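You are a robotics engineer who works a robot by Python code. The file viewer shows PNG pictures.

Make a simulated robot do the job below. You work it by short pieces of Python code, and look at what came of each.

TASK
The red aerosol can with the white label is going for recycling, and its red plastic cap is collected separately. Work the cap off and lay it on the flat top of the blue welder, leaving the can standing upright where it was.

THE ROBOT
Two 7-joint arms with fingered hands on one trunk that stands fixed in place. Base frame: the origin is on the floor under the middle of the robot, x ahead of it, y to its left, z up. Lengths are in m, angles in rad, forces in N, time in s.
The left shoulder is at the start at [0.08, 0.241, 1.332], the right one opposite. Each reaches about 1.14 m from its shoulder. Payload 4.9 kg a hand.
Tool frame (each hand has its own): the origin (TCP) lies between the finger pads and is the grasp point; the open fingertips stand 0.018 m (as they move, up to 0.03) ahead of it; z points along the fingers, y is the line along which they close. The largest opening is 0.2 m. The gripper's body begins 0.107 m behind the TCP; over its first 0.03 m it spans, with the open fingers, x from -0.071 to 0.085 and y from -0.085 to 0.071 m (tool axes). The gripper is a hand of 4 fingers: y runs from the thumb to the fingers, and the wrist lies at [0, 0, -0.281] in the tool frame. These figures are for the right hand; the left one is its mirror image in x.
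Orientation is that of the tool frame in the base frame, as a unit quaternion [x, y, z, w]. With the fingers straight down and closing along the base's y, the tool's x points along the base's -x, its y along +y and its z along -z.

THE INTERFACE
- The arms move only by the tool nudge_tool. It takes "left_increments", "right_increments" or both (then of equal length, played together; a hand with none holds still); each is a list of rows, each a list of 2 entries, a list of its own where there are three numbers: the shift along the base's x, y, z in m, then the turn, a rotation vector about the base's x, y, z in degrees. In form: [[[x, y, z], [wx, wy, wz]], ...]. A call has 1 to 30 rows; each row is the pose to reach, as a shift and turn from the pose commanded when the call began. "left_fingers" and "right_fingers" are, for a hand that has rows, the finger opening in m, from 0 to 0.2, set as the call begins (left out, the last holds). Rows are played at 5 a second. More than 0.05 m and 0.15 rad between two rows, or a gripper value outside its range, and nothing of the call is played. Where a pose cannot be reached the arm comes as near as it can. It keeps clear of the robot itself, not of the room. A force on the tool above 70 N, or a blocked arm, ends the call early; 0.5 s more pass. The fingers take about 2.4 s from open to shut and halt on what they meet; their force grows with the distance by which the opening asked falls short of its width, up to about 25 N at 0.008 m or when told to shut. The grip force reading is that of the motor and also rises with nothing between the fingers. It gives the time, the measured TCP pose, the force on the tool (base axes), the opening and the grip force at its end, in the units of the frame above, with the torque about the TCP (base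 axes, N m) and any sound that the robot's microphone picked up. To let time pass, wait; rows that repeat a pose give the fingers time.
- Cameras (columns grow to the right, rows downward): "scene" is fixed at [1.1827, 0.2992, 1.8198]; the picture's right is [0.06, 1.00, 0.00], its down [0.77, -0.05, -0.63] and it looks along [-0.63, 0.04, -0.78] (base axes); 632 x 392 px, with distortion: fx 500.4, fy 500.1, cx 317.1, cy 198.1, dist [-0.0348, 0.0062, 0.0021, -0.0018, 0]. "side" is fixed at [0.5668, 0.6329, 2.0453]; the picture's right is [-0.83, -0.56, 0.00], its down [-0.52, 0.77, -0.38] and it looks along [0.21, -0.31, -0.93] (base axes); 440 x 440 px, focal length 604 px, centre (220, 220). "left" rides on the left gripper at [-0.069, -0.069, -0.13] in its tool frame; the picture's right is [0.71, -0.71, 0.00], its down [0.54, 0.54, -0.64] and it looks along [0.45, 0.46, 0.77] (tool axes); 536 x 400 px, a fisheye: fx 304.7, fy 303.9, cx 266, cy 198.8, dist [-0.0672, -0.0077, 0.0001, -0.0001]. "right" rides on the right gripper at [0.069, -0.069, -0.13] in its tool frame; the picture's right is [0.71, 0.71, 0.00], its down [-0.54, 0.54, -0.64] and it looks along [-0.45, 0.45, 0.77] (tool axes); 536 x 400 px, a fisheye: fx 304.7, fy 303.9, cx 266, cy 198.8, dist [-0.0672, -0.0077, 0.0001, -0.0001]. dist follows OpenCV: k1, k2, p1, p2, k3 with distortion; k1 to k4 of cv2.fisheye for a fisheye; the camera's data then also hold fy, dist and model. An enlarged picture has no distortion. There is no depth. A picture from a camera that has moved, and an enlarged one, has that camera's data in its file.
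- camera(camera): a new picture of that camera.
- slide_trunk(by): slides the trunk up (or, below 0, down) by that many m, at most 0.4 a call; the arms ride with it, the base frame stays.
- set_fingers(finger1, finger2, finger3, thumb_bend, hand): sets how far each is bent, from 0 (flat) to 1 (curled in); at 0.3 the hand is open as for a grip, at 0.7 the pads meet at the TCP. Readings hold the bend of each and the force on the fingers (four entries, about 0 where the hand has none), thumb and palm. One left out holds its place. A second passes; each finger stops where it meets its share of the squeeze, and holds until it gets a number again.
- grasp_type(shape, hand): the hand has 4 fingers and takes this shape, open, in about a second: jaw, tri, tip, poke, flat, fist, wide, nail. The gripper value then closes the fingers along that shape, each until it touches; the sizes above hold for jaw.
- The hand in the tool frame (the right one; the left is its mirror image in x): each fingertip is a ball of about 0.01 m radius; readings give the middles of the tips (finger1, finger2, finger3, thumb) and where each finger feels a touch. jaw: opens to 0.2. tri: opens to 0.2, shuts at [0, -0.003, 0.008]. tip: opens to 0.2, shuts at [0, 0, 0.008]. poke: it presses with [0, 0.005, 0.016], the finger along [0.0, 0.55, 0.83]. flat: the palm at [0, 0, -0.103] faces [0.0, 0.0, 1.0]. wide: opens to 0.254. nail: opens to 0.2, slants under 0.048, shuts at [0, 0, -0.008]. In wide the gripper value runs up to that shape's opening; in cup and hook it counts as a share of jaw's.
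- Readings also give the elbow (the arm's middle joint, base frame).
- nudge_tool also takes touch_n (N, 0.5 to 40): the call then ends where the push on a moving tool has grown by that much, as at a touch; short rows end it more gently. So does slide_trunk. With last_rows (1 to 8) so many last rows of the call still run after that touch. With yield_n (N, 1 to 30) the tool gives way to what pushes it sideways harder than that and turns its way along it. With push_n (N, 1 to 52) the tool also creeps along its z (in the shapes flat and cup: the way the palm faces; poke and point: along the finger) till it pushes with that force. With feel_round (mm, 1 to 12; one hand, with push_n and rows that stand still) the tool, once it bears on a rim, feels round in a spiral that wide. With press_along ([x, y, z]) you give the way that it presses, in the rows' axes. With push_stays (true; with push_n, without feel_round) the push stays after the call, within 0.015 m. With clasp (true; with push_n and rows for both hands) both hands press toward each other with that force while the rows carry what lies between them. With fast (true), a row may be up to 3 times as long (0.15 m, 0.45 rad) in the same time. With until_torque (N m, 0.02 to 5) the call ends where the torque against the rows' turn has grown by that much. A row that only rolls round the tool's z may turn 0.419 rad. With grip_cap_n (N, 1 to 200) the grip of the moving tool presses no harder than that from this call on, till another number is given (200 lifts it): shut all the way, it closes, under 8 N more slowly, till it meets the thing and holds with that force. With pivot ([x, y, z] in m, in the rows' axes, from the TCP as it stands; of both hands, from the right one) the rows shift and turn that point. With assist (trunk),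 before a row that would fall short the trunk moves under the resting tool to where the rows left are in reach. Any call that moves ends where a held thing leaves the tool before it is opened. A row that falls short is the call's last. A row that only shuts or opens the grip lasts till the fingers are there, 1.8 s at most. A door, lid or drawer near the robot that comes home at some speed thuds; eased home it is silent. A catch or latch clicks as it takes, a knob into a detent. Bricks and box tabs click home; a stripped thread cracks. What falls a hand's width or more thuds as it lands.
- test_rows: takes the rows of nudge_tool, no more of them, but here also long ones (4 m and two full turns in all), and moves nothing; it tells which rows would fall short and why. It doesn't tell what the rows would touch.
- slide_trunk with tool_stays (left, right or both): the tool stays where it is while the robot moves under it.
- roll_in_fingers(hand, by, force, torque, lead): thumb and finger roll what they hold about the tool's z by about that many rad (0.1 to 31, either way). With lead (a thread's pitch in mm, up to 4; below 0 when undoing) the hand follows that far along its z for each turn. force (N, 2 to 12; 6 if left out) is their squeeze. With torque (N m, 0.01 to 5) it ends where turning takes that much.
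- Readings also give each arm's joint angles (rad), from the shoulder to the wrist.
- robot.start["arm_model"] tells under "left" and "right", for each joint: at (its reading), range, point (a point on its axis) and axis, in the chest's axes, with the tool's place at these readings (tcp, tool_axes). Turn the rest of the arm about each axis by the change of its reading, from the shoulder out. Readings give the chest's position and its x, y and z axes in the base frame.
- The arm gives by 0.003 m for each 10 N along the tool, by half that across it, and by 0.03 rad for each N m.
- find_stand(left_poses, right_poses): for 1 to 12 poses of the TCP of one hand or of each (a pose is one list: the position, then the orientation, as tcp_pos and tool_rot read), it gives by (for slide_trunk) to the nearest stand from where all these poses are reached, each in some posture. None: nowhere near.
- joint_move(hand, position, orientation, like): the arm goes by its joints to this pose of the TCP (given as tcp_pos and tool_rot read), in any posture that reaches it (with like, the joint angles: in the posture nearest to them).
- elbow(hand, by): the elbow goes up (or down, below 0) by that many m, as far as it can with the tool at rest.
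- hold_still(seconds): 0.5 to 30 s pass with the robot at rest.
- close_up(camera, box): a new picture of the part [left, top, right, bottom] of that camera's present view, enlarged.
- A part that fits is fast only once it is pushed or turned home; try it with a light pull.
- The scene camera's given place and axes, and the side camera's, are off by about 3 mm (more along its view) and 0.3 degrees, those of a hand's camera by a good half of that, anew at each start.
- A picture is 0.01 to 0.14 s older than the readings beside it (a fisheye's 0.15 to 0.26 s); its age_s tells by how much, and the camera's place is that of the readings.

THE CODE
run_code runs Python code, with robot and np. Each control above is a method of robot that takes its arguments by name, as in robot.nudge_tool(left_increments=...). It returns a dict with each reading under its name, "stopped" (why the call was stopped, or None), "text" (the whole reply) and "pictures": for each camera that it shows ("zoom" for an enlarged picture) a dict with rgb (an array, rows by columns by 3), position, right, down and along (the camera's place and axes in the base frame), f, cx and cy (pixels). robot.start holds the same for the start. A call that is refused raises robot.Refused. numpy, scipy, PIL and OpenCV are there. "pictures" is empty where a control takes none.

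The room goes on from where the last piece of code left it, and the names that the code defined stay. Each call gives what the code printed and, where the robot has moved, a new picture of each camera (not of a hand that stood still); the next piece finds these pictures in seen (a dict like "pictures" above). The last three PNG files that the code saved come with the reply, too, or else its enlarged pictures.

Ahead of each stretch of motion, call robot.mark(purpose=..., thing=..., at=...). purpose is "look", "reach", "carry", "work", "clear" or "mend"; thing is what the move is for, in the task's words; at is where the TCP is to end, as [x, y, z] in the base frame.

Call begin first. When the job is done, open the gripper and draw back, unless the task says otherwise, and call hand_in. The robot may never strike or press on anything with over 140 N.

Request:
begin()

```text
The code runs in /workdir/runs/start0.
time: 0.0
left_tcp_pos: [0.2409, 0.7246, 1.1448]
left_tool_rot: [0.001, 1.0, -0.001, -0.001]
left_contact_force: [0.3, -0.5, 0.4]
left_wrist_torque: [-0.01, -0.01, -0.01]
left_finger_gap: 0.2
left_finger_force: 0.0
left_shape: jaw
left_bend: [0.3, 0.3, 0.3, 0.3]
left_finger forces: [0.0, 0.0, 0.1, 0.0, 0.0, 0.0]
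left_fingertips: [[-0.1102, 0.0, 0.0084], [0.0, 0.1097, 0.008], [0.1108, 0.0006, 0.0079], [0.0003, -0.1093, 0.0074]]
left_joint angles: [0.29, 1.602, 1.365, 2.063, -1.693, -1.738, -0.796]
left_elbow: [0.4965, 0.4096, 1.3546]
right_tcp_pos: [0.7055, 0.0449, 1.2481]
right_tool_rot: [0.0, 1.0, -0.001, 0.0]
right_contact_force: [-1.3, -0.7, 0.8]
right_wrist_torque: [0.03, 0.02, 0.01]
right_finger_gap: 0.1996
right_finger_force: 0.1
right_shape: jaw
right_bend: [0.3, 0.3, 0.3, 0.3]
right_finger forces: [0.0, 0.0, 0.0, 0.0, 0.0, 0.0]
right_fingertips: [[0.1091, -0.0003, 0.0084], [-0.0004, 0.1091, 0.0088], [-0.1089, -0.0008, 0.0082], [-0.0008, -0.1096, 0.008]]
right_joint angles: [0.195, 1.587, -1.122, 1.41, 1.506, -2.014, -0.368]
right_elbow: [0.5268, -0.2906, 1.3585]
trunk travel left (down, up): [-0.35, 0.49]
chest position: [0.0062, 0.0026, 1.3328]
chest axes: [[1.0, 0.0004, -0.0048], [-0.0004, 1.0, -0.002], [0.0048, 0.002, 1.0]]
at 0 s; pictures: scene, right, left, side
```

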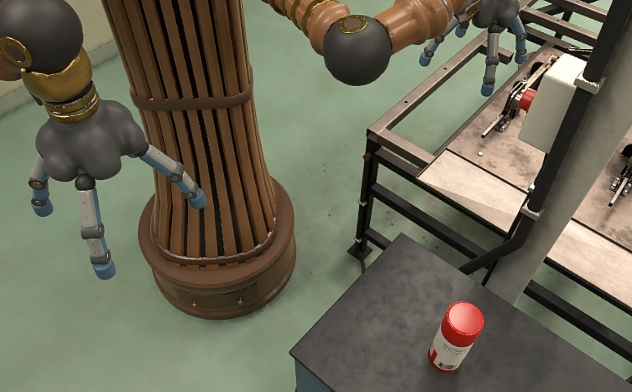

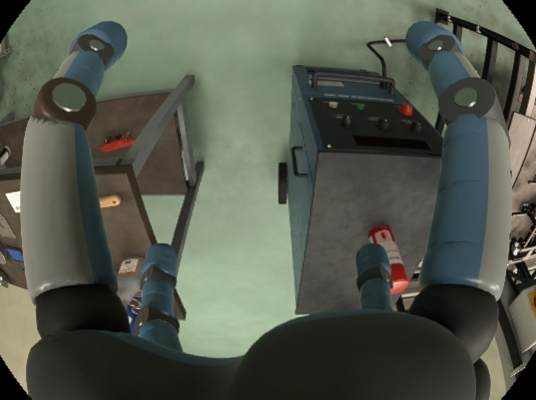

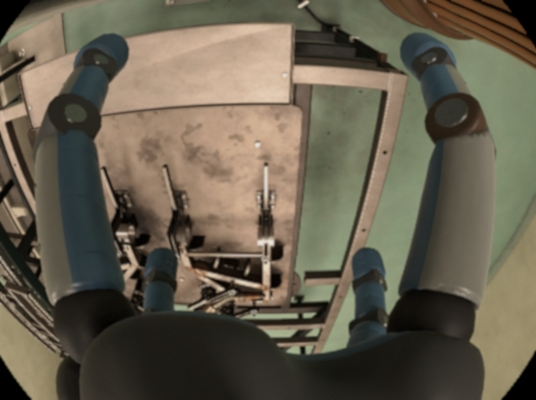

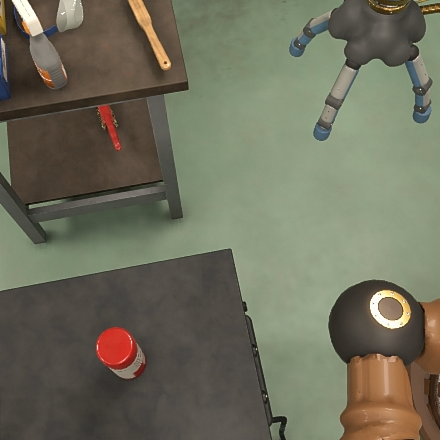

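```python
import numpy as np
from PIL import Image
print(robot.start.keys())
for k,v in robot.start['pictures'].items():
    print(k,{a:(b if a!='rgb' else b.shape) for a,b in v.items()})
print(robot.start['arm_model'])
a=robot.close_up(camera='scene',box=[400,285,520,385])
b=robot.close_up(camera='side',box=[70,305,170,405])
c=robot.close_up(camera='right',box=[340,205,440,305])
for z in (a,b,c):
    print({k:(v if k!='rgb' else v.shape) for k,v in z['pictures']['zoom'].items()})
```

```text
dict_keys(['stopped', 'text', 'time', 'left_tcp_pos', 'left_tool_rot', 'left_contact_force', 'left_wrist_torque', 'left_finger_gap', 'left_finger_force', 'left_shape', 'left_bend', 'left_finger forces', 'left_fingertips', 'left_joint angles', 'left_elbow', 'right_tcp_pos', 'right_tool_rot', 'right_contact_force', 'right_wrist_torque', 'right_finger_gap', 'right_finger_force', 'right_shape', 'right_bend', 'right_finger forces', 'right_fingertips', 'right_joint angles', 'right_elbow', 'trunk travel left (down, up)', 'chest position', 'chest axes', 'pictures', 'arm_model'])
scene {'position': array([1.1827, 0.2992, 1.8198]), 'right': array([0.0599, 0.9982, 0.    ]), 'down': array([ 0.7737, -0.0464, -0.6319]), 'along': array([-0.6308,  0.0378, -0.775 ]), 'f': 500.4, 'cx': 317.1, 'cy': 198.1, 'fy': 500.1, 'dist': array([-0.0348,  0.0062,  0.0021, -0.0018,  0.    ]), 'model': 'radial', 'age_s': 0.047, 'rgb': (392, 632, 3)}
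right {'position': array([ 0.6362, -0.0235,  1.3783]), 'right': array([-0.7053,  0.7089, -0.0017]), 'down': array([0.5431, 0.542 , 0.6413]), 'along': array([ 0.4555,  0.4515, -0.7673]), 'f': 304.7, 'cx': 266.0, 'cy': 198.8, 'fy': 303.9, 'dist': array([-0.0672, -0.0077,  0.0001, -0.0001]), 'model': 'fisheye', 'age_s': 0.208, 'rgb': (400, 536, 3)}
left {'position': array([0.3097, 0.6555, 1.2738]), 'right': array([-0.7073, -0.7069,  0.001 ]), 'down': array([-0.5411,  0.5423,  0.6427]), 'along': array([-0.4549,  0.4541, -0.766 ]), 'f': 304.7, 'cx': 266.0, 'cy': 198.8, 'fy': 303.9, 'dist': array([-0.0672, -0.0077,  0.0001, -0.0001]), 'model': 'fisheye', 'age_s': 0.196, 'rgb': (400, 536, 3)}
side {'position': array([0.5668, 0.6329, 2.0453]), 'right': array([-0.8282, -0.5604,  0.    ]), 'down': array([-0.5185,  0.7663, -0.3793]), 'along': array([ 0.2125, -0.3141, -0.9253]), 'f': 604.4, 'cx': 220.0, 'cy': 220.0, 'age_s': 0.03, 'rgb': (440, 440, 3)}
{'left': {'at': [0.29042, 1.60239, 1.36502, 2.06298, -1.69384, -1.73852, -0.79552], 'range': [[-1.8675, 1.8675], [-1.15192, 2.16421], [-2.56563, 2.56563], [0.03491, 2.56563], [-2.86234, 2.86234], [-2.00713, 2.00713], [-3.00197, 3.00197]], 'point': [[0.0731, 0.2381, 0.1113], [0.0736, 0.2383, 0.001], [0.2021, 0.2767, 0.0059], [0.4899, 0.405, 0.0259], [0.426, 0.5248, 0.0528], [0.2279, 0.7184, 0.0985], [0.2285, 0.7186, 0.0285]], 'axis': [[-0.0048, -0.002, 1.0], [0.2864, -0.9581, -0.0005], [-0.9575, -0.2862, -0.0368], [0.0241, -0.2065, 0.9781], [0.7058, -0.6894, -0.163], [0.6997, 0.7144, 0.0081], [-0.0085, -0.003, 1.0]], 'slides': [False, False, False, False, False, False, False], 'tcp': [0.2303, 0.7192, -0.1822], 'tool_axes': [[-1.0, -0.0001, -0.0085], [-0.0002, 1.0, 0.003], [0.0085, 0.003, -1.0]]}, 'right': {'at': [0.196, 1.58563, -1.12225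, 1.41075, 1.50552, -2.01376, -0.36844], 'range': [[-1.8675, 1.8675], [-1.15192, 2.16421], [-2.56563, 2.56563], [0.03491, 2.56563], [-2.86234, 2.86234], [-2.00713, 2.00713], [-3.00197, 3.00197]], 'point': [[0.0731, -0.2438, 0.1103], [0.0736, -0.2436, 0.0], [0.2052, -0.2697, 0.0026], [0.5191, -0.294, 0.0267], [0.6005, -0.1966, 0.0819], [0.6907, 0.0397, 0.2036], [0.6913, 0.0399, 0.1336]], 'axis': [[0.0048, 0.002, -1.0], [-0.1947, -0.9809, -0.0029], [0.9807, -0.1947, 0.0192], [-0.1019, -0.4246, 0.8996], [0.3212, 0.8419, 0.4337], [0.9329, -0.3601, 0.0082], [0.0097, 0.0023, -1.0]], 'slides': [False, False, False, False, False, False, False], 'tcp': [0.6934, 0.0403, -0.0771], 'tool_axes': [[-1.0, 0.0001, -0.0097], [0.0, 1.0, 0.0023], [0.0097, 0.0023, -1.0]]}}
{'position': array([1.1827, 0.2992, 1.8198]), 'right': array([0.0599, 0.9982, 0.    ]), 'down': array([ 0.7737, -0.0464, -0.6319]), 'along': array([-0.6308,  0.0378, -0.775 ]), 'f': 1918.7, 'cx': -236.8, 'cy': -333.8, 'age_s': 0.047, 'rgb': (389, 632, 3)}
{'position': array([0.5668, 0.6329, 2.0453]), 'right': array([-0.8282, -0.5604,  0.    ]), 'down': array([-0.5185,  0.7663, -0.3793]), 'along': array([ 0.2125, -0.3141, -0.9253]), 'f': 2659.6, 'cx': 660.0, 'cy': -374.0, 'age_s': 0.03, 'rgb': (440, 440, 3)}
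{'position': array([ 0.6362, -0.0235,  1.3783]), 'right': array([-0.7053,  0.7089, -0.0017]), 'down': array([0.5431, 0.542 , 0.6413]), 'along': array([ 0.4555,  0.4515, -0.7673]), 'f': 1166.2, 'cx': -290.4, 'cy': 2.7, 'age_s': 0.208, 'rgb': (536, 536, 3)}
at 0 s; pictures: 002_zoom.png, 003_zoom.png, 004_zoom.png
```

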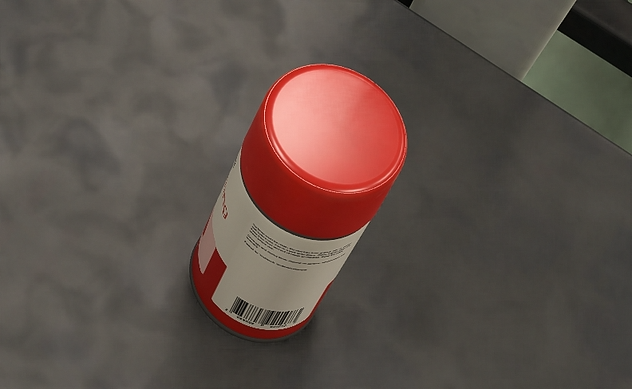

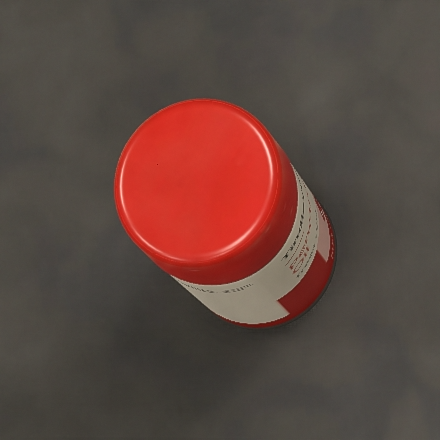

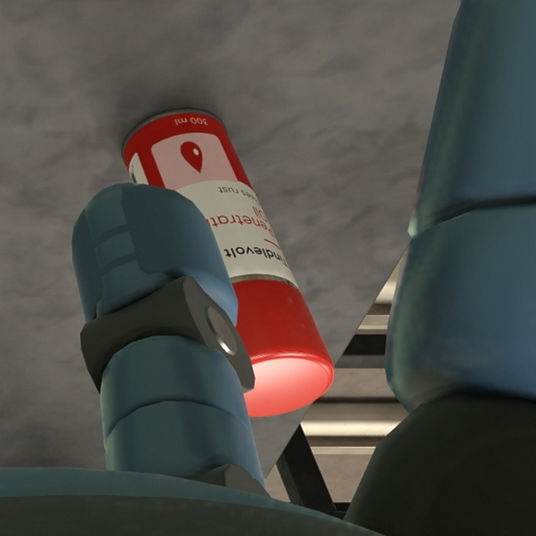

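```python
import cv2
Z={'scene':a['pictures']['zoom'],'side':b['pictures']['zoom'],'right':c['pictures']['zoom']}
P0=robot.start['pictures']
def ray(cam,u,v):
    K=np.array([[cam['f'],0,cam['cx']],[0,cam.get('fy',cam['f']),cam['cy']],[0,0,1.]])
    p=np.array([[[u,v]]],float)
    if cam.get('model')=='fisheye': n=cv2.fisheye.undistortPoints(p,K,np.array(cam['dist']))[0,0]
    elif 'dist' in cam: n=cv2.undistortPoints(p,K,np.array(cam['dist']))[0,0]
    else: n=np.array([(u-cam['cx'])/cam['f'],(v-cam['cy'])/cam['f']])
    d=n[0]*np.array(cam['right'])+n[1]*np.array(cam['down'])+np.array(cam['along'])
    return np.array(cam['position']),d/np.linalg.norm(d)
def proj(cam,P):
    P=np.atleast_2d(P)-np.array(cam['position'])
    Q=np.stack([P@cam['right'],P@cam['down'],P@cam['along']],1)
    K=np.array([[cam['f'],0,cam['cx']],[0,cam.get('fy',cam['f']),cam['cy']],[0,0,1.]])
    if cam.get('model')=='fisheye':
        r=np.hypot(Q[:,0],Q[:,1]);th=np.arctan2(r,Q[:,2]);k=cam['dist']
        td=th*(1+k[0]*th**2+k[1]*th**4+k[2]*th**6+k[3]*th**8)
        s=td/np.maximum(r,1e-9)
        return np.stack([K[0,0]*Q[:,0]*s+K[0,2],K[1,1]*Q[:,1]*s+K[1,2]],1)
    d=np.array(cam.get('dist',np.zeros(5)),float)
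    return cv2.projectPoints(Q.reshape(-1,1,3),np.zeros(3),np.zeros(3),K,d)[0].reshape(-1,2)
def tri(*rays):
    A=np.zeros((3,3));B=np.zeros(3)
    for o,d in rays:
        M=np.eye(3)-np.outer(d,d);A+=M;B+=M@o
    p=np.linalg.solve(A,B)
    return p,[np.linalg.norm(np.cross(p-o,d)) for o,d in rays]
def onz(cam,u,v,z):
    o,d=ray(cam,u,v);return o+d*(z-o[2])/d[2]
print('cap top',tri(ray(Z['scene'],336,128),ray(Z['side'],196,181)))
print('corner near right', tri(ray(P0['scene'],290,352),ray(P0['side'],231,249),ray(P0['right'],318,152)))
print('corner near left', tri(ray(P0['scene'],401,233),ray(P0['right'],441,156)))
for k in P0: Image.fromarray(P0[k]['rgb']).resize((P0[k]['rgb'].shape[1]*2,P0[k]['rgb'].shape[0]*2),Image.LANCZOS).save(f'big_{k}.png') if k!='left' else None
```

```text
cap top (array([0.81862636, 0.57596363, 1.02895929]), [np.float64(0.00017754966521730815), np.float64(0.00017754966521728918)])
corner near right (array([0.78604086, 0.27016982, 0.85338959]), [np.float64(0.002563824794850566), np.float64(0.0013575329651480345), np.float64(0.002215999934437829)])
corner near left (array([0.54659392, 0.51704012, 0.85147786]), [np.float64(0.03259640792075808), np.float64(0.03259640792075817)])
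at 0 s; pictures: big_scene.png, big_right.png, big_side.png
```

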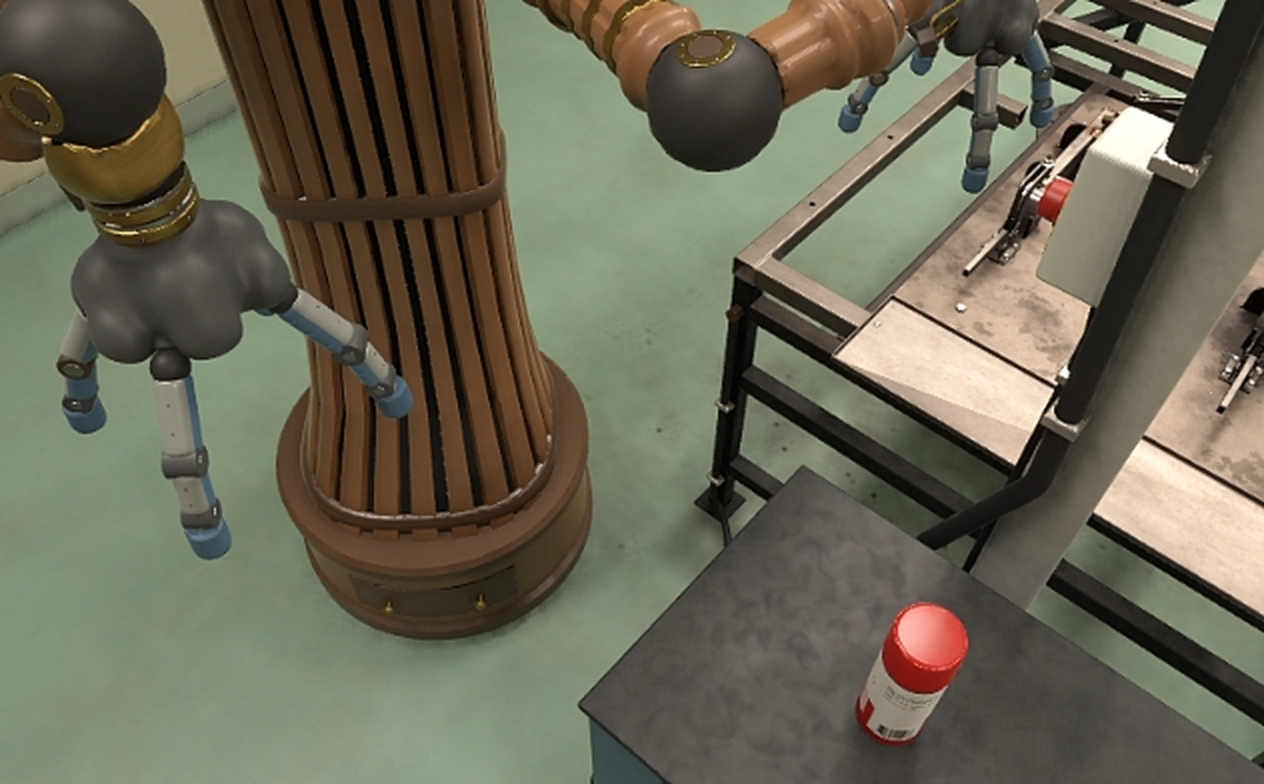

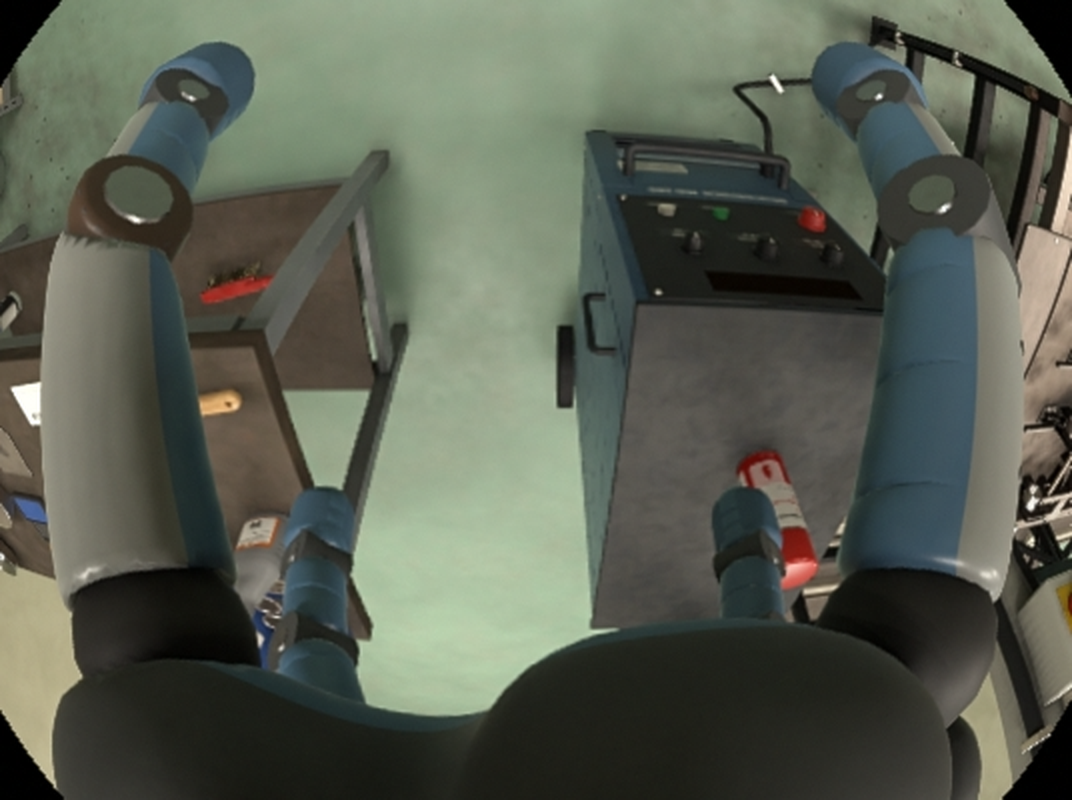

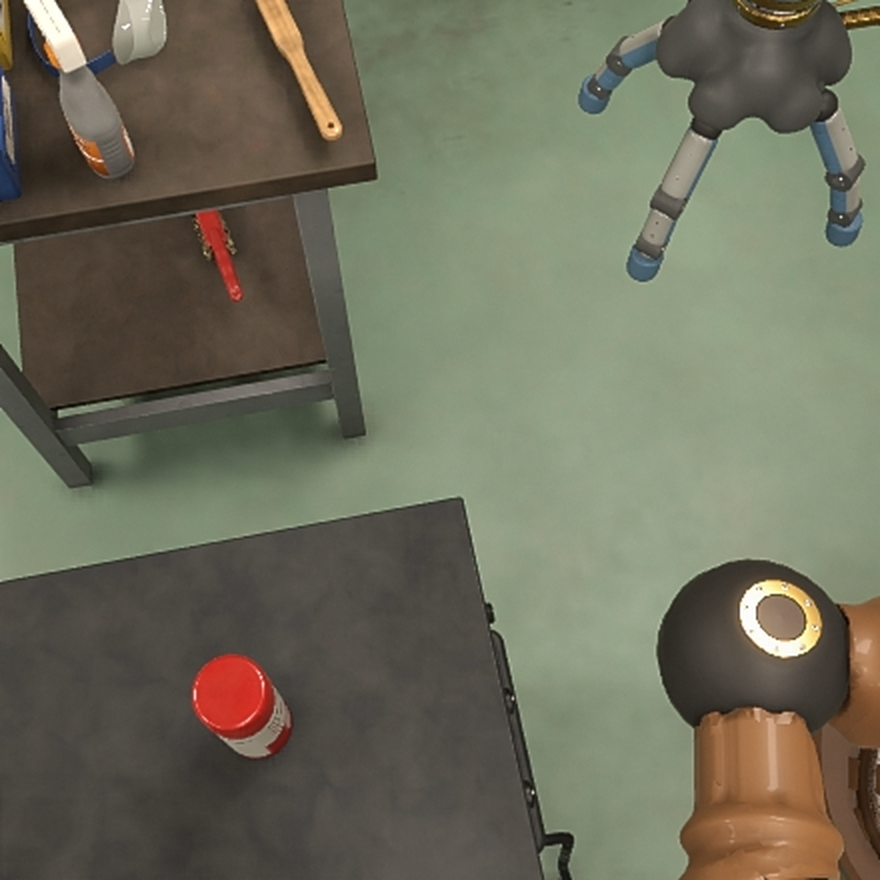

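```python
from PIL import ImageDraw
def circ(cx,cy,z,r,n=60):
    t=np.linspace(0,2*np.pi,n);return np.stack([cx+r*np.cos(t),cy+r*np.sin(t),np.full(n,z)],1)
def overlay(cam,curves,name,s=2):
    im=Image.fromarray(cam['rgb']).resize((cam['rgb'].shape[1]*s,cam['rgb'].shape[0]*s),Image.LANCZOS);d=ImageDraw.Draw(im)
    for cv,col in curves:
        p=(proj(cam,cv)+0.5)*s
        d.line([tuple(x) for x in p],fill=col,width=1)
    im.save(name)
cx,cy=0.8186,0.576
cur=[(circ(cx,cy,1.027,0.033),'lime'),(circ(cx,cy,0.975,0.033),'cyan'),(circ(cx,cy,0.853,0.033),'yellow')]
for k in Z: overlay(Z[k],cur,f'ov_{k}.png')
zt=0.853
for nm,cam,u,v in [('scene c1',P0['scene'],290,352),('scene c2',P0['scene'],401,233),('scene edge',P0['scene'],632,384),('scene edge2',P0['scene'],331,392),('side c1',P0['side'],231,249),('side edge',P0['side'],0,290),('side edge2',P0['side'],271,440),('right far',P0['right'],296,313),('right c1',P0['right'],318,152)]:
    print(nm,onz(cam,u,v,zt))
```

```text
scene c1 [0.78822139 0.26881118 0.853     ]
scene c2 [0.51380366 0.53788856 0.853     ]
scene edge [0.89617772 0.92981062 0.853     ]
scene edge2 [0.8717398  0.34453477 0.853     ]
side c1 [0.78484948 0.26954712 0.853     ]
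side edge [1.12518009 0.60661773 0.853     ]
side edge2 [0.51509103 0.54044592 0.853     ]
right far [1.25249358 0.74092991 0.853     ]
right c1 [0.78562287 0.27276481 0.853     ]
at 0 s; pictures: ov_scene.png, ov_side.png, ov_right.png
```

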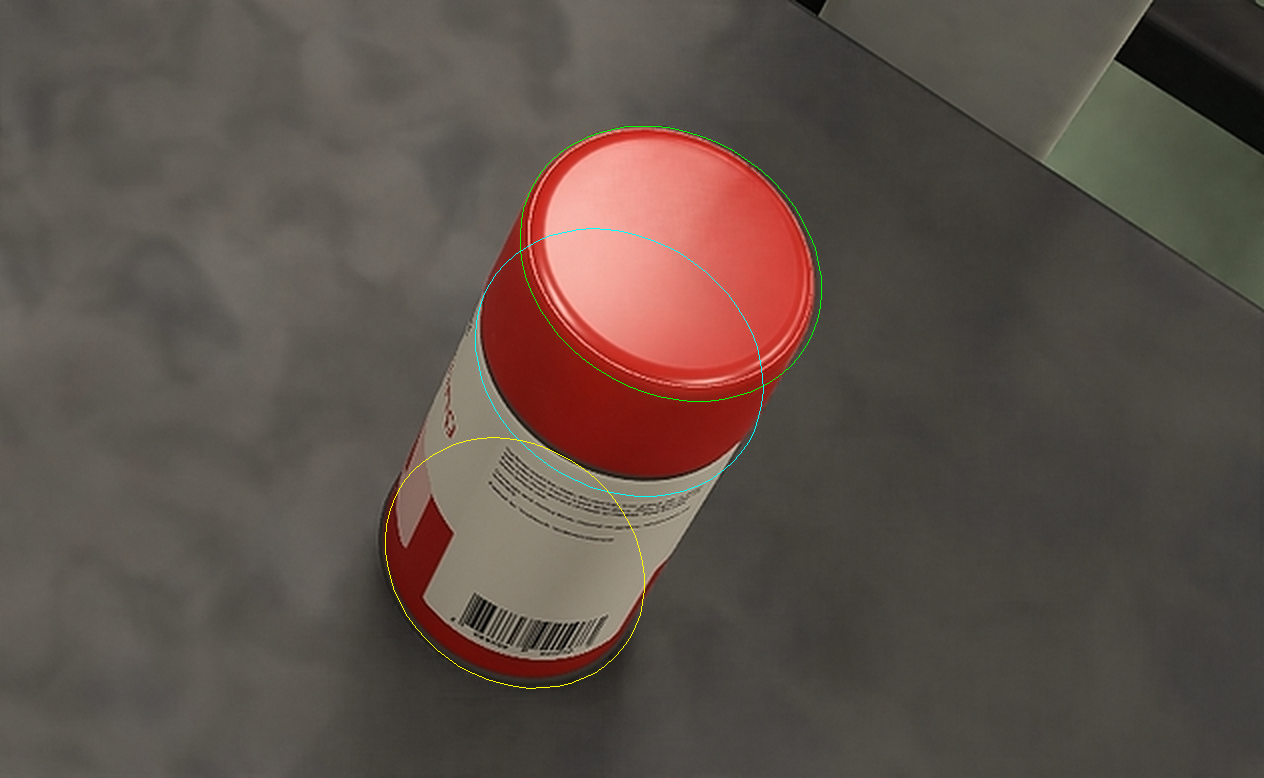

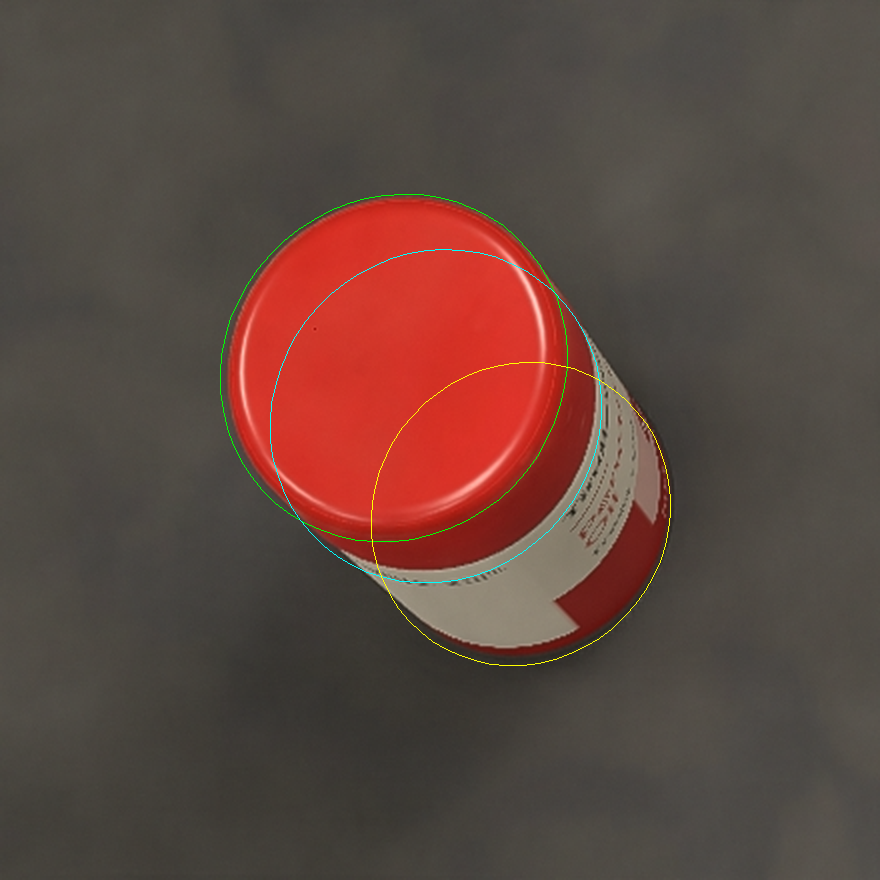

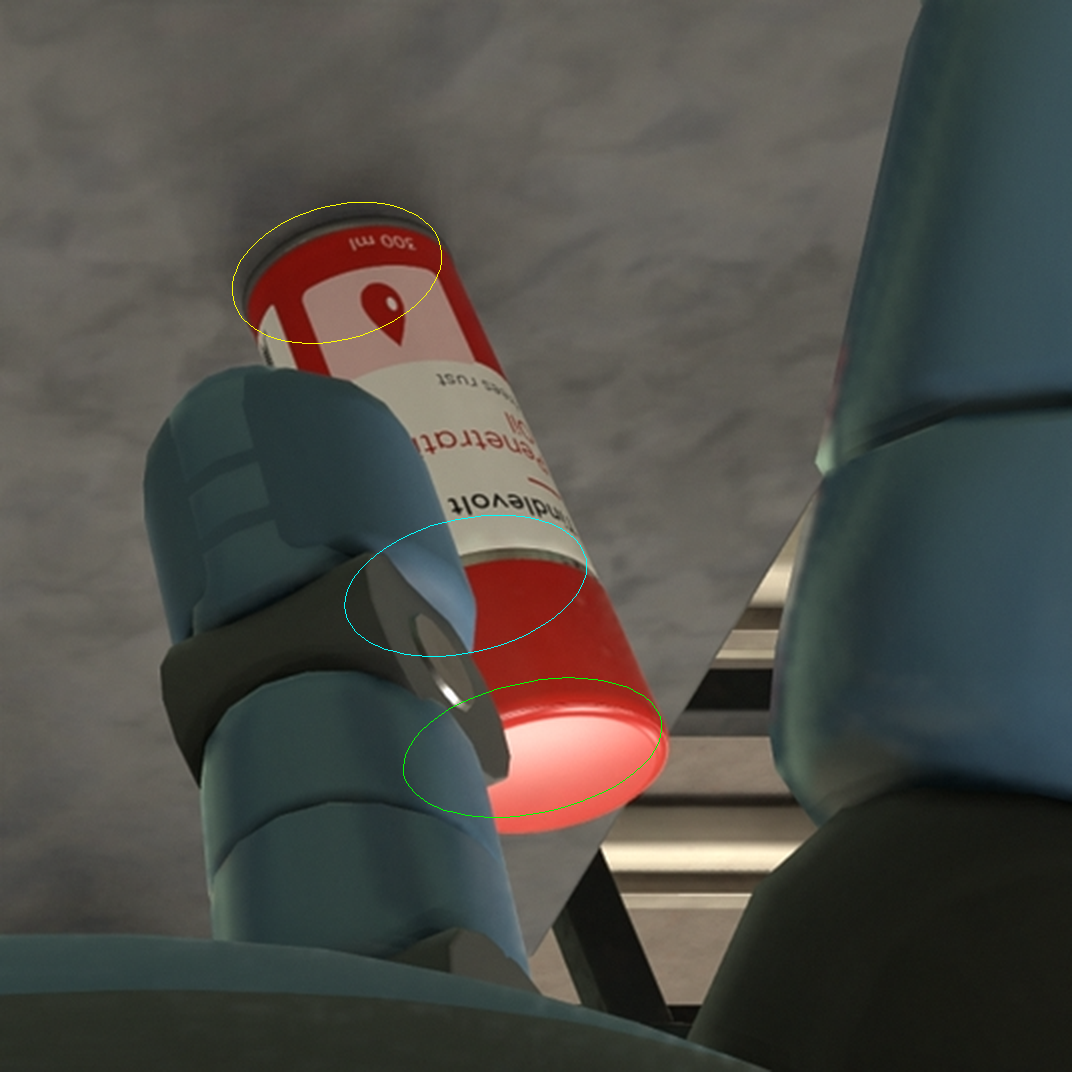

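```python
a2=robot.close_up(camera='scene',box=[440,0,632,320])
c2=robot.close_up(camera='right',box=[436,220,536,390])
l2=robot.close_up(camera='left',box=[0,0,180,400])
Z2={'scene':a2['pictures']['zoom'],'right':c2['pictures']['zoom'],'left':l2['pictures']['zoom']}
for z in Z2.values(): print({k:(v if k!='rgb' else v.shape) for k,v in z.items()})
```

```text
{'position': array([1.1827, 0.2992, 1.8198]), 'right': array([0.0599, 0.9982, 0.    ]), 'down': array([ 0.7737, -0.0464, -0.6319]), 'along': array([-0.6308,  0.0378, -0.775 ]), 'f': 596.2, 'cx': 235.5, 'cy': 242.2, 'age_s': 0.047, 'rgb': (389, 632, 3)}
{'position': array([ 0.6362, -0.0235,  1.3783]), 'right': array([-0.7053,  0.7089, -0.0017]), 'down': array([0.5431, 0.542 , 0.6413]), 'along': array([ 0.4555,  0.4515, -0.7673]), 'f': 259.7, 'cx': -21.2, 'cy': -21.2, 'age_s': 0.208, 'rgb': (536, 536, 3)}
{'position': array([0.3097, 0.6555, 1.2738]), 'right': array([-0.7073, -0.7069,  0.001 ]), 'down': array([-0.5411,  0.5423,  0.6427]), 'along': array([-0.4549,  0.4541, -0.766 ]), 'f': 125.0, 'cx': 267.8, 'cy': 267.8, 'age_s': 0.196, 'rgb': (536, 536, 3)}
at 0 s; pictures: 005_zoom.png, 006_zoom.png, 007_zoom.png
```

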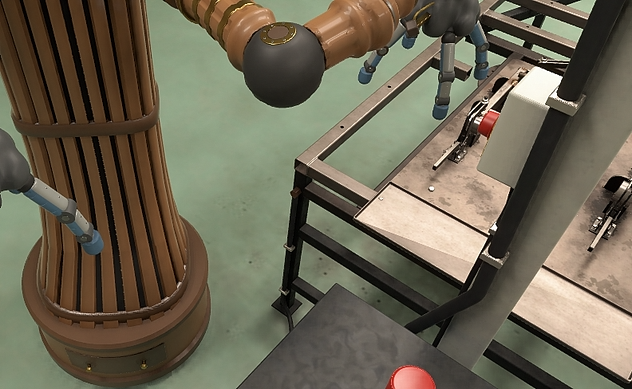

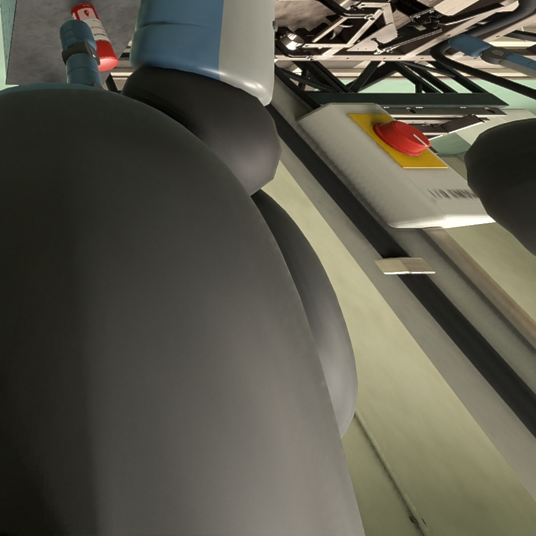

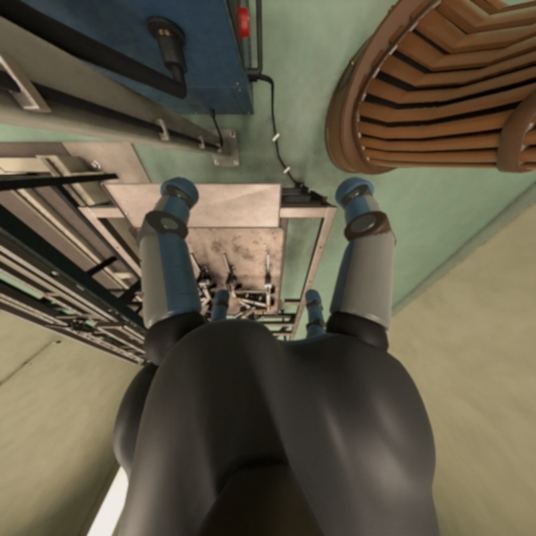

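```python
print('pillar foot',onz(Z2['left'],226,148,0.0), onz(Z2['left'],222,140,0.0),onz(Z2['left'],222,155,0.0))
print('red knob',tri(ray(Z2['scene'],486,123),ray(Z2['right'],405,138)))
print('clamp upper',tri(ray(Z2['scene'],562,103),ray(Z2['right'],405,265)))
print('box top front corner a',tri(ray(Z2['scene'],516,90),ray(Z2['right'],440,222)))
print('box bottom corner',tri(ray(Z2['scene'],478,168),ray(Z2['right'],372,104)))
print('box bottom corner',tri(ray(Z2['scene'],512,187),ray(Z2['right'],297,118)))
print('clamp lower',tri(ray(Z2['scene'],492,258),ray(Z2['left'],22,88)))
for k in Z2: Image.fromarray(Z2[k]['rgb']).resize((Z2[k]['rgb'].shape[1]*2,Z2[k]['rgb'].shape[0]*2),Image.LANCZOS).save(f'big2_{k}.png')
```

```text
pillar foot [0.58634744 0.81284492 0.        ] [0.6295904  0.79747906 0.        ] [0.58648153 0.86718202 0.        ]
red knob (array([0.49537815, 0.72075539, 1.23391796]), [np.float64(0.0003821422027931157), np.float64(0.0003821422027928517)])
clamp upper (array([0.60182039, 0.74218146, 1.3546131 ]), [np.float64(0.0022688869510259168), np.float64(0.002268886951025832)])
box top front corner a (array([0.53848989, 0.71814252, 1.32313545]), [np.float64(0.0020372282111275337), np.float64(0.002037228211127465)])
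box bottom corner (array([0.50128287, 0.72797056, 1.17070737]), [np.float64(0.018604428529983348), np.float64(0.018604428529983043)])
box bottom corner (array([0.57819509, 0.75245568, 1.17482439]), [np.float64(0.002070807067788239), np.float64(0.002070807067788439)])
clamp lower (array([0.57279394, 0.80186252, 1.00431446]), [np.float64(0.019541196722912112), np.float64(0.01954119672291215)])
at 0 s; pictures: big2_scene.png, big2_right.png, big2_left.png
```

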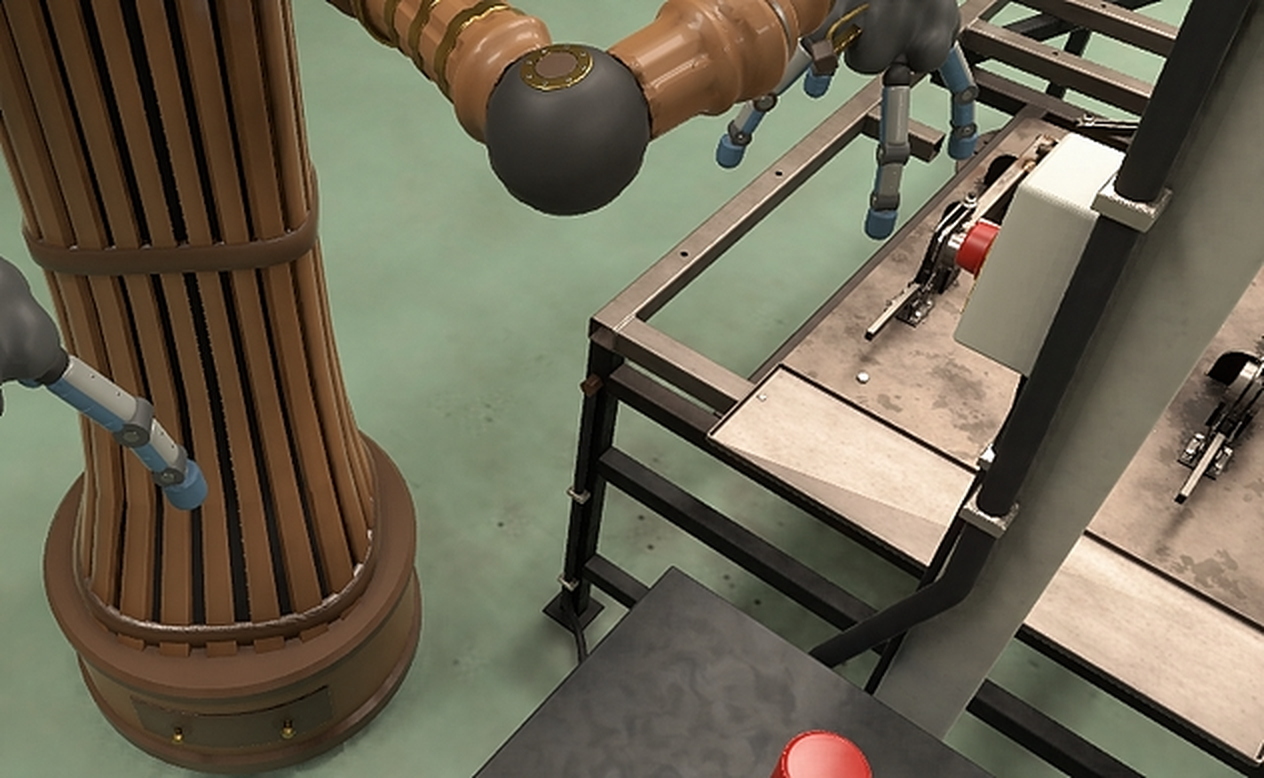

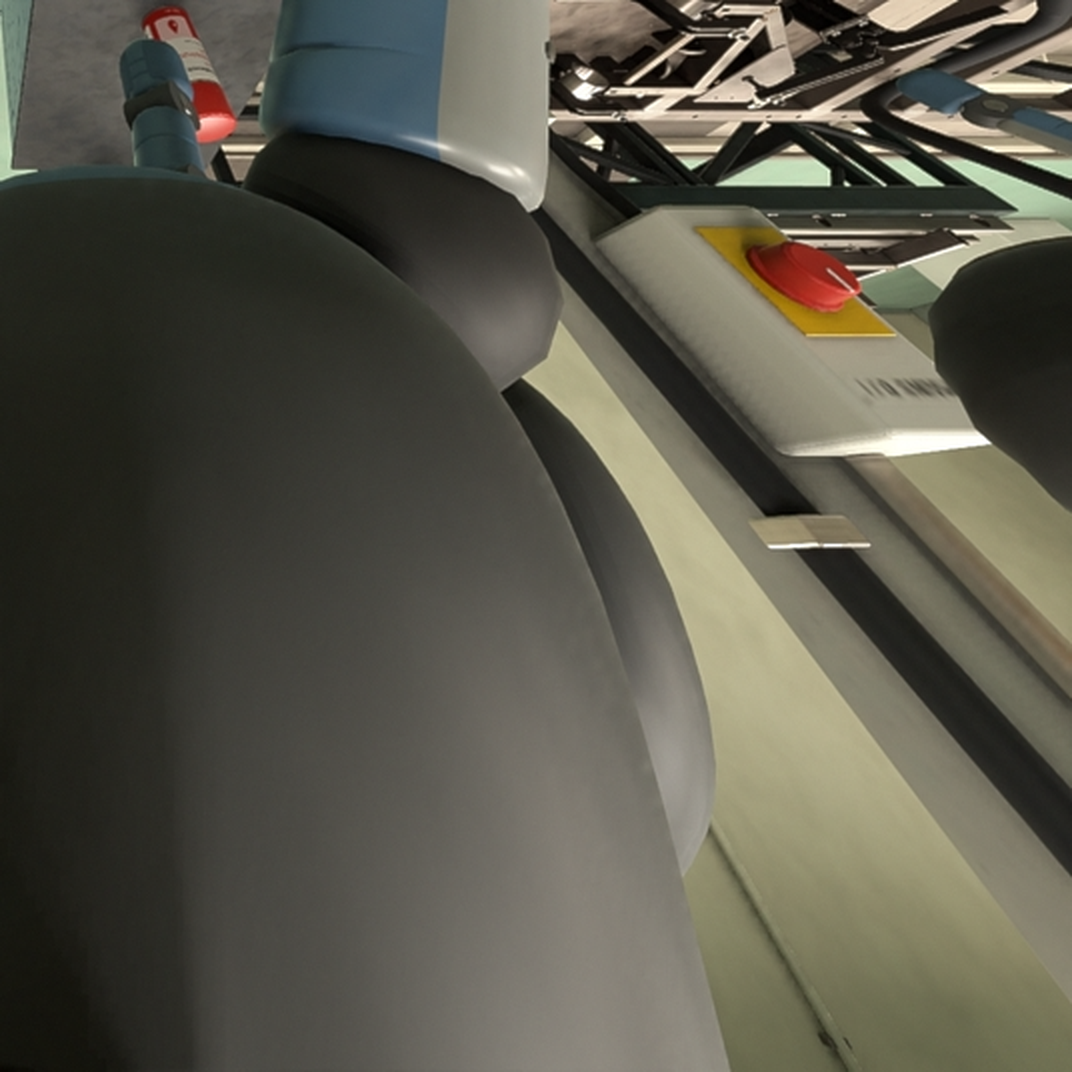

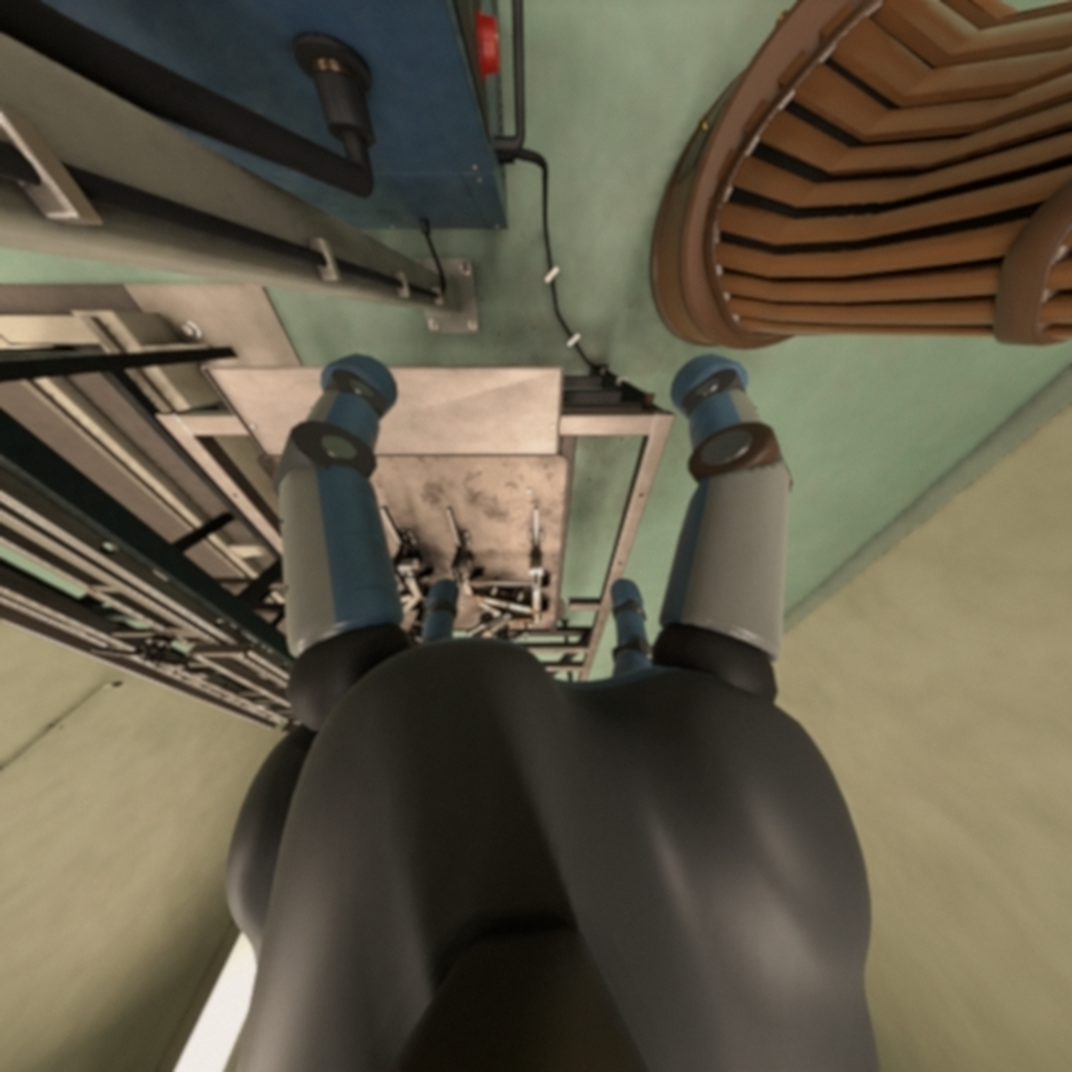

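```python
from scipy.spatial.transform import Rotation as Rot, Slerp
CAN=np.array([0.819,0.577])
def sideR(phi,th,cam):
    phi,th=np.radians(phi),np.radians(th)
    a=np.array([np.cos(phi)*np.cos(th),np.sin(phi)*np.cos(th),-np.sin(th)])
    u=np.array([np.cos(phi)*np.sin(th),np.sin(phi)*np.sin(th),np.cos(th)])
    l=np.cross(u,a)
    c={'left':l,'right':-l,'up':u}[cam]; d=np.cross(a,c)
    return Rot.from_matrix(np.stack([(c+d)/2**.5,(d-c)/2**.5,a],1))
def downR(yaw): return Rot.from_euler('z',yaw,degrees=True)*Rot.from_quat([0,1,0,0])
def pose(p,R): return [float(x) for x in p]+[float(x) for x in R.as_quat()]
for cam in ('left','right','up'):
  for yaw in (0,-45,45):
    Rr=sideR(48,8,cam)
    try:
        r=robot.find_stand(left_poses=[pose([*CAN,1.015],downR(yaw)),pose([*CAN,1.10],downR(yaw)),pose([0.72,0.48,0.885],downR(yaw))],right_poses=[pose([*CAN,0.925],Rr),pose([CAN[0]-0.08,CAN[1]-0.09,0.94],Rr)])
        print(cam,yaw,r['text'])
    except Exception as e: print(cam,yaw,'ERR',e)
```

```text
left 0 by: None
left -45 by: None
left 45 by: None
right 0 by: None
right -45 by: None
right 45 by: None
up 0 by: None
up -45 by: None
up 45 by: None
at 0 s; pictures: scene, side
```

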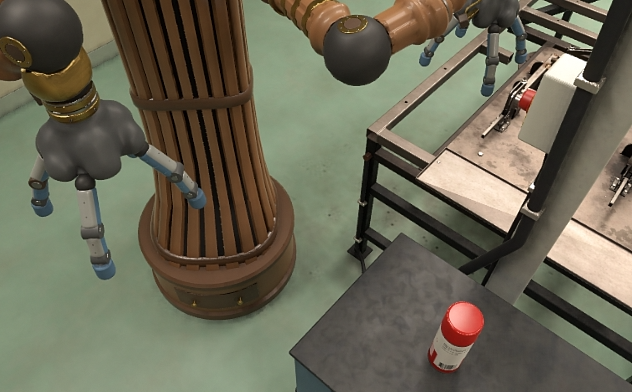

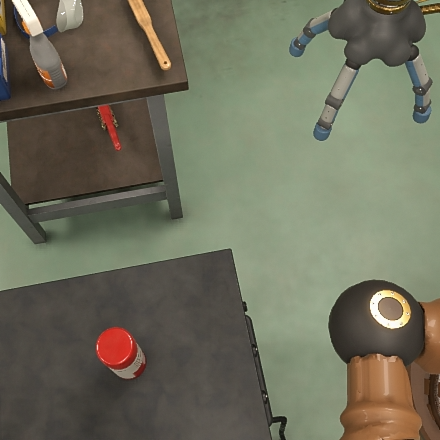

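```python
def fs(**k):
    try: return robot.find_stand(**k)['text']
    except Exception as e: return 'ERR '+str(e)
for z in (1.015,1.06,1.10):
    print('L',z,fs(left_poses=[pose([*CAN,z],downR(0))]))
print('L place',fs(left_poses=[pose([0.72,0.48,0.885],downR(0))]))
for phi in (40,48,56):
  for th in (0,8,15):
    print('R',phi,th,[fs(right_poses=[pose([*CAN,0.925],sideR(phi,th,cam))]) for cam in ('left','right','up')])
```

```text
L 1.015 by: 0.0
L 1.06 by: 0.0
L 1.1 by: 0.0
L place by: -0.1
R 40 0 ['by: None', 'by: None', 'by: None']
R 40 8 ['by: None', 'by: None', 'by: None']
R 40 15 ['by: None', 'by: None', 'by: None']
R 48 0 ['by: None', 'by: None', 'by: None']
R 48 8 ['by: None', 'by: None', 'by: None']
R 48 15 ['by: None', 'by: None', 'by: None']
R 56 0 ['by: None', 'by: None', 'by: None']
R 56 8 ['by: None', 'by: None', 'by: None']
R 56 15 ['by: None', 'by: None', 'by: None']
at 0 s; pictures: scene, side
```

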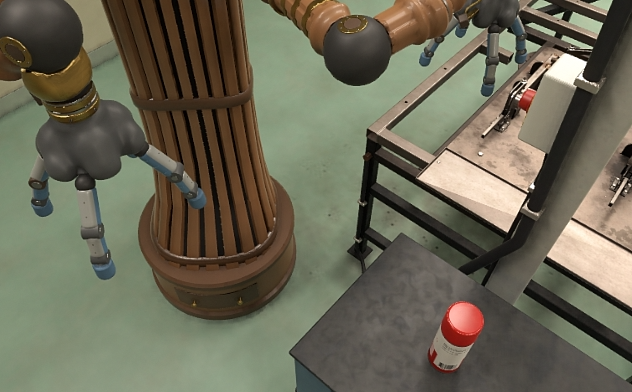

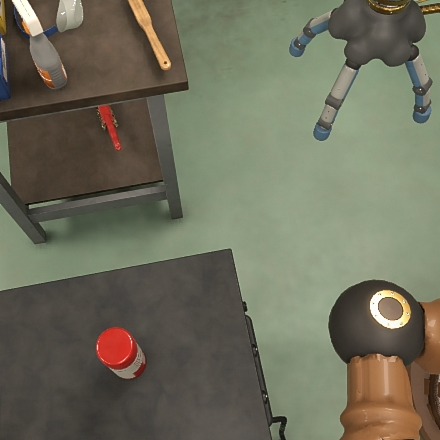

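```python
for back in (0.02,0.04,0.06,0.08,0.12,0.16,0.2):
    p=CAN-back*np.array([np.cos(np.radians(48)),np.sin(np.radians(48))])
    print(back,p.round(3),[ (phi,fs(right_poses=[pose([*p,0.925],sideR(phi,8,'left'))])) for phi in (48,60,75,90)])
S=robot.start
def cur(side,r=None):
    r=r or S
    return np.array(r[side+'_tcp_pos']),Rot.from_quat(r[side+'_tool_rot'])
def row(p0,R0,p,R): return [[float(x) for x in np.array(p)-p0],[float(x) for x in np.degrees((R*R0.inv()).as_rotvec())]]
p0,R0=cur('right')
for cam in ('left','right'):
    print(robot.test_rows(right_increments=[row(p0,R0,[*CAN,1.25],sideR(48,8,cam))])['text'])
```

```text
0.02 [0.806 0.562] [(48, 'by: -0.3'), (60, 'by: -0.3'), (75, 'by: None'), (90, 'by: None')]
0.04 [0.792 0.547] [(48, 'by: -0.3'), (60, 'by: -0.3'), (75, 'by: None'), (90, 'by: None')]
0.06 [0.779 0.532] [(48, 'by: -0.3'), (60, 'by: -0.3'), (75, 'by: -0.3'), (90, 'by: None')]
0.08 [0.765 0.518] [(48, 'by: -0.3'), (60, 'by: -0.3'), (75, 'by: -0.3'), (90, 'by: None')]
0.12 [0.739 0.488] [(48, 'by: -0.3'), (60, 'by: -0.3'), (75, 'by: -0.3'), (90, 'by: -0.3')]
0.16 [0.712 0.458] [(48, 'by: -0.2'), (60, 'by: -0.2'), (75, 'by: -0.3'), (90, 'by: -0.3')]
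0.2 [0.685 0.428] [(48, 'by: -0.1'), (60, 'by: -0.1'), (75, 'by: -0.2'), (90, 'by: -0.3')]
every row is in reach
right fingertips at the last pose, as now bent (base frame): [[0.773, 0.642, 1.326], [0.887, 0.538, 1.326], [0.873, 0.522, 1.173], [0.758, 0.626, 1.173]]
every row is in reach
right fingertips at the last pose, as now bent (base frame): [[0.873, 0.522, 1.173], [0.758, 0.625, 1.173], [0.772, 0.641, 1.326], [0.888, 0.538, 1.327]]
at 0 s; pictures: scene, side
```

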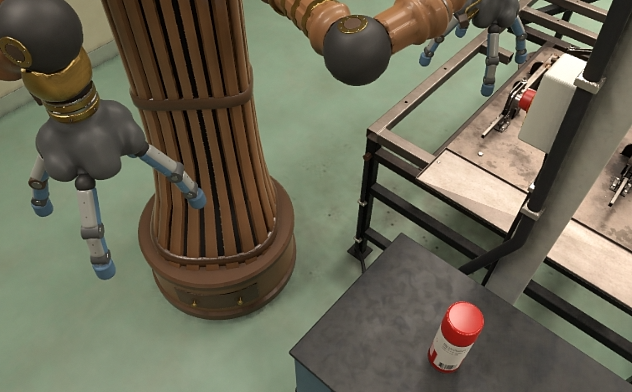

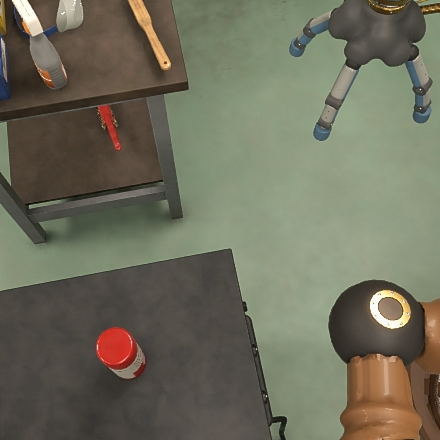

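```python
pr0,Rr0=cur('right');pl0,Rl0=cur('left')
def tr(**k):
    try: return robot.test_rows(**k)['text']
    except Exception as e: return 'ERR '+str(e)
for s in (-0.14,-0.18,-0.22,-0.26,-0.30):
    print('== s',s)
    for cam in ('left','right'):
        t=tr(right_increments=[row(pr0,Rr0,[*CAN,0.925-s],sideR(48,8,cam))])
        print(' R',cam,t.split('right fingertips')[0])
    rows=[row(pl0,Rl0,[0.40,0.50,1.3],downR(0)),row(pl0,Rl0,[0.65,0.48,1.1-s],downR(0)),row(pl0,Rl0,[*CAN,1.09-s],downR(0)),row(pl0,Rl0,[*CAN,1.01-s],downR(0))]
    print(' L',tr(left_increments=rows).split('left fingertips')[0])
```

```text
== s -0.14
 R left every row is in reach

 R right every row is in reach

 L every row is in reach

== s -0.18
 R left every row is in reach

 R right every row is in reach

 L every row is in reach

== s -0.22
 R left every row is in reach

 R right every row is in reach

 L every row is in reach

== s -0.26
 R left every row is in reach

 R right every row is in reach

 L every row is in reach

== s -0.3
 R left every row is in reach

 R right every row is in reach

 L left hand would fall short: row 3 (row 3: joint 6 at its end (1 is at the shoulder); short by 0.019 m and 0.0 rad; another posture of the arm reaches the last pose; with assist the robot looks for a place from which the rows are in reach)
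at 0 s; pictures: scene, side
```

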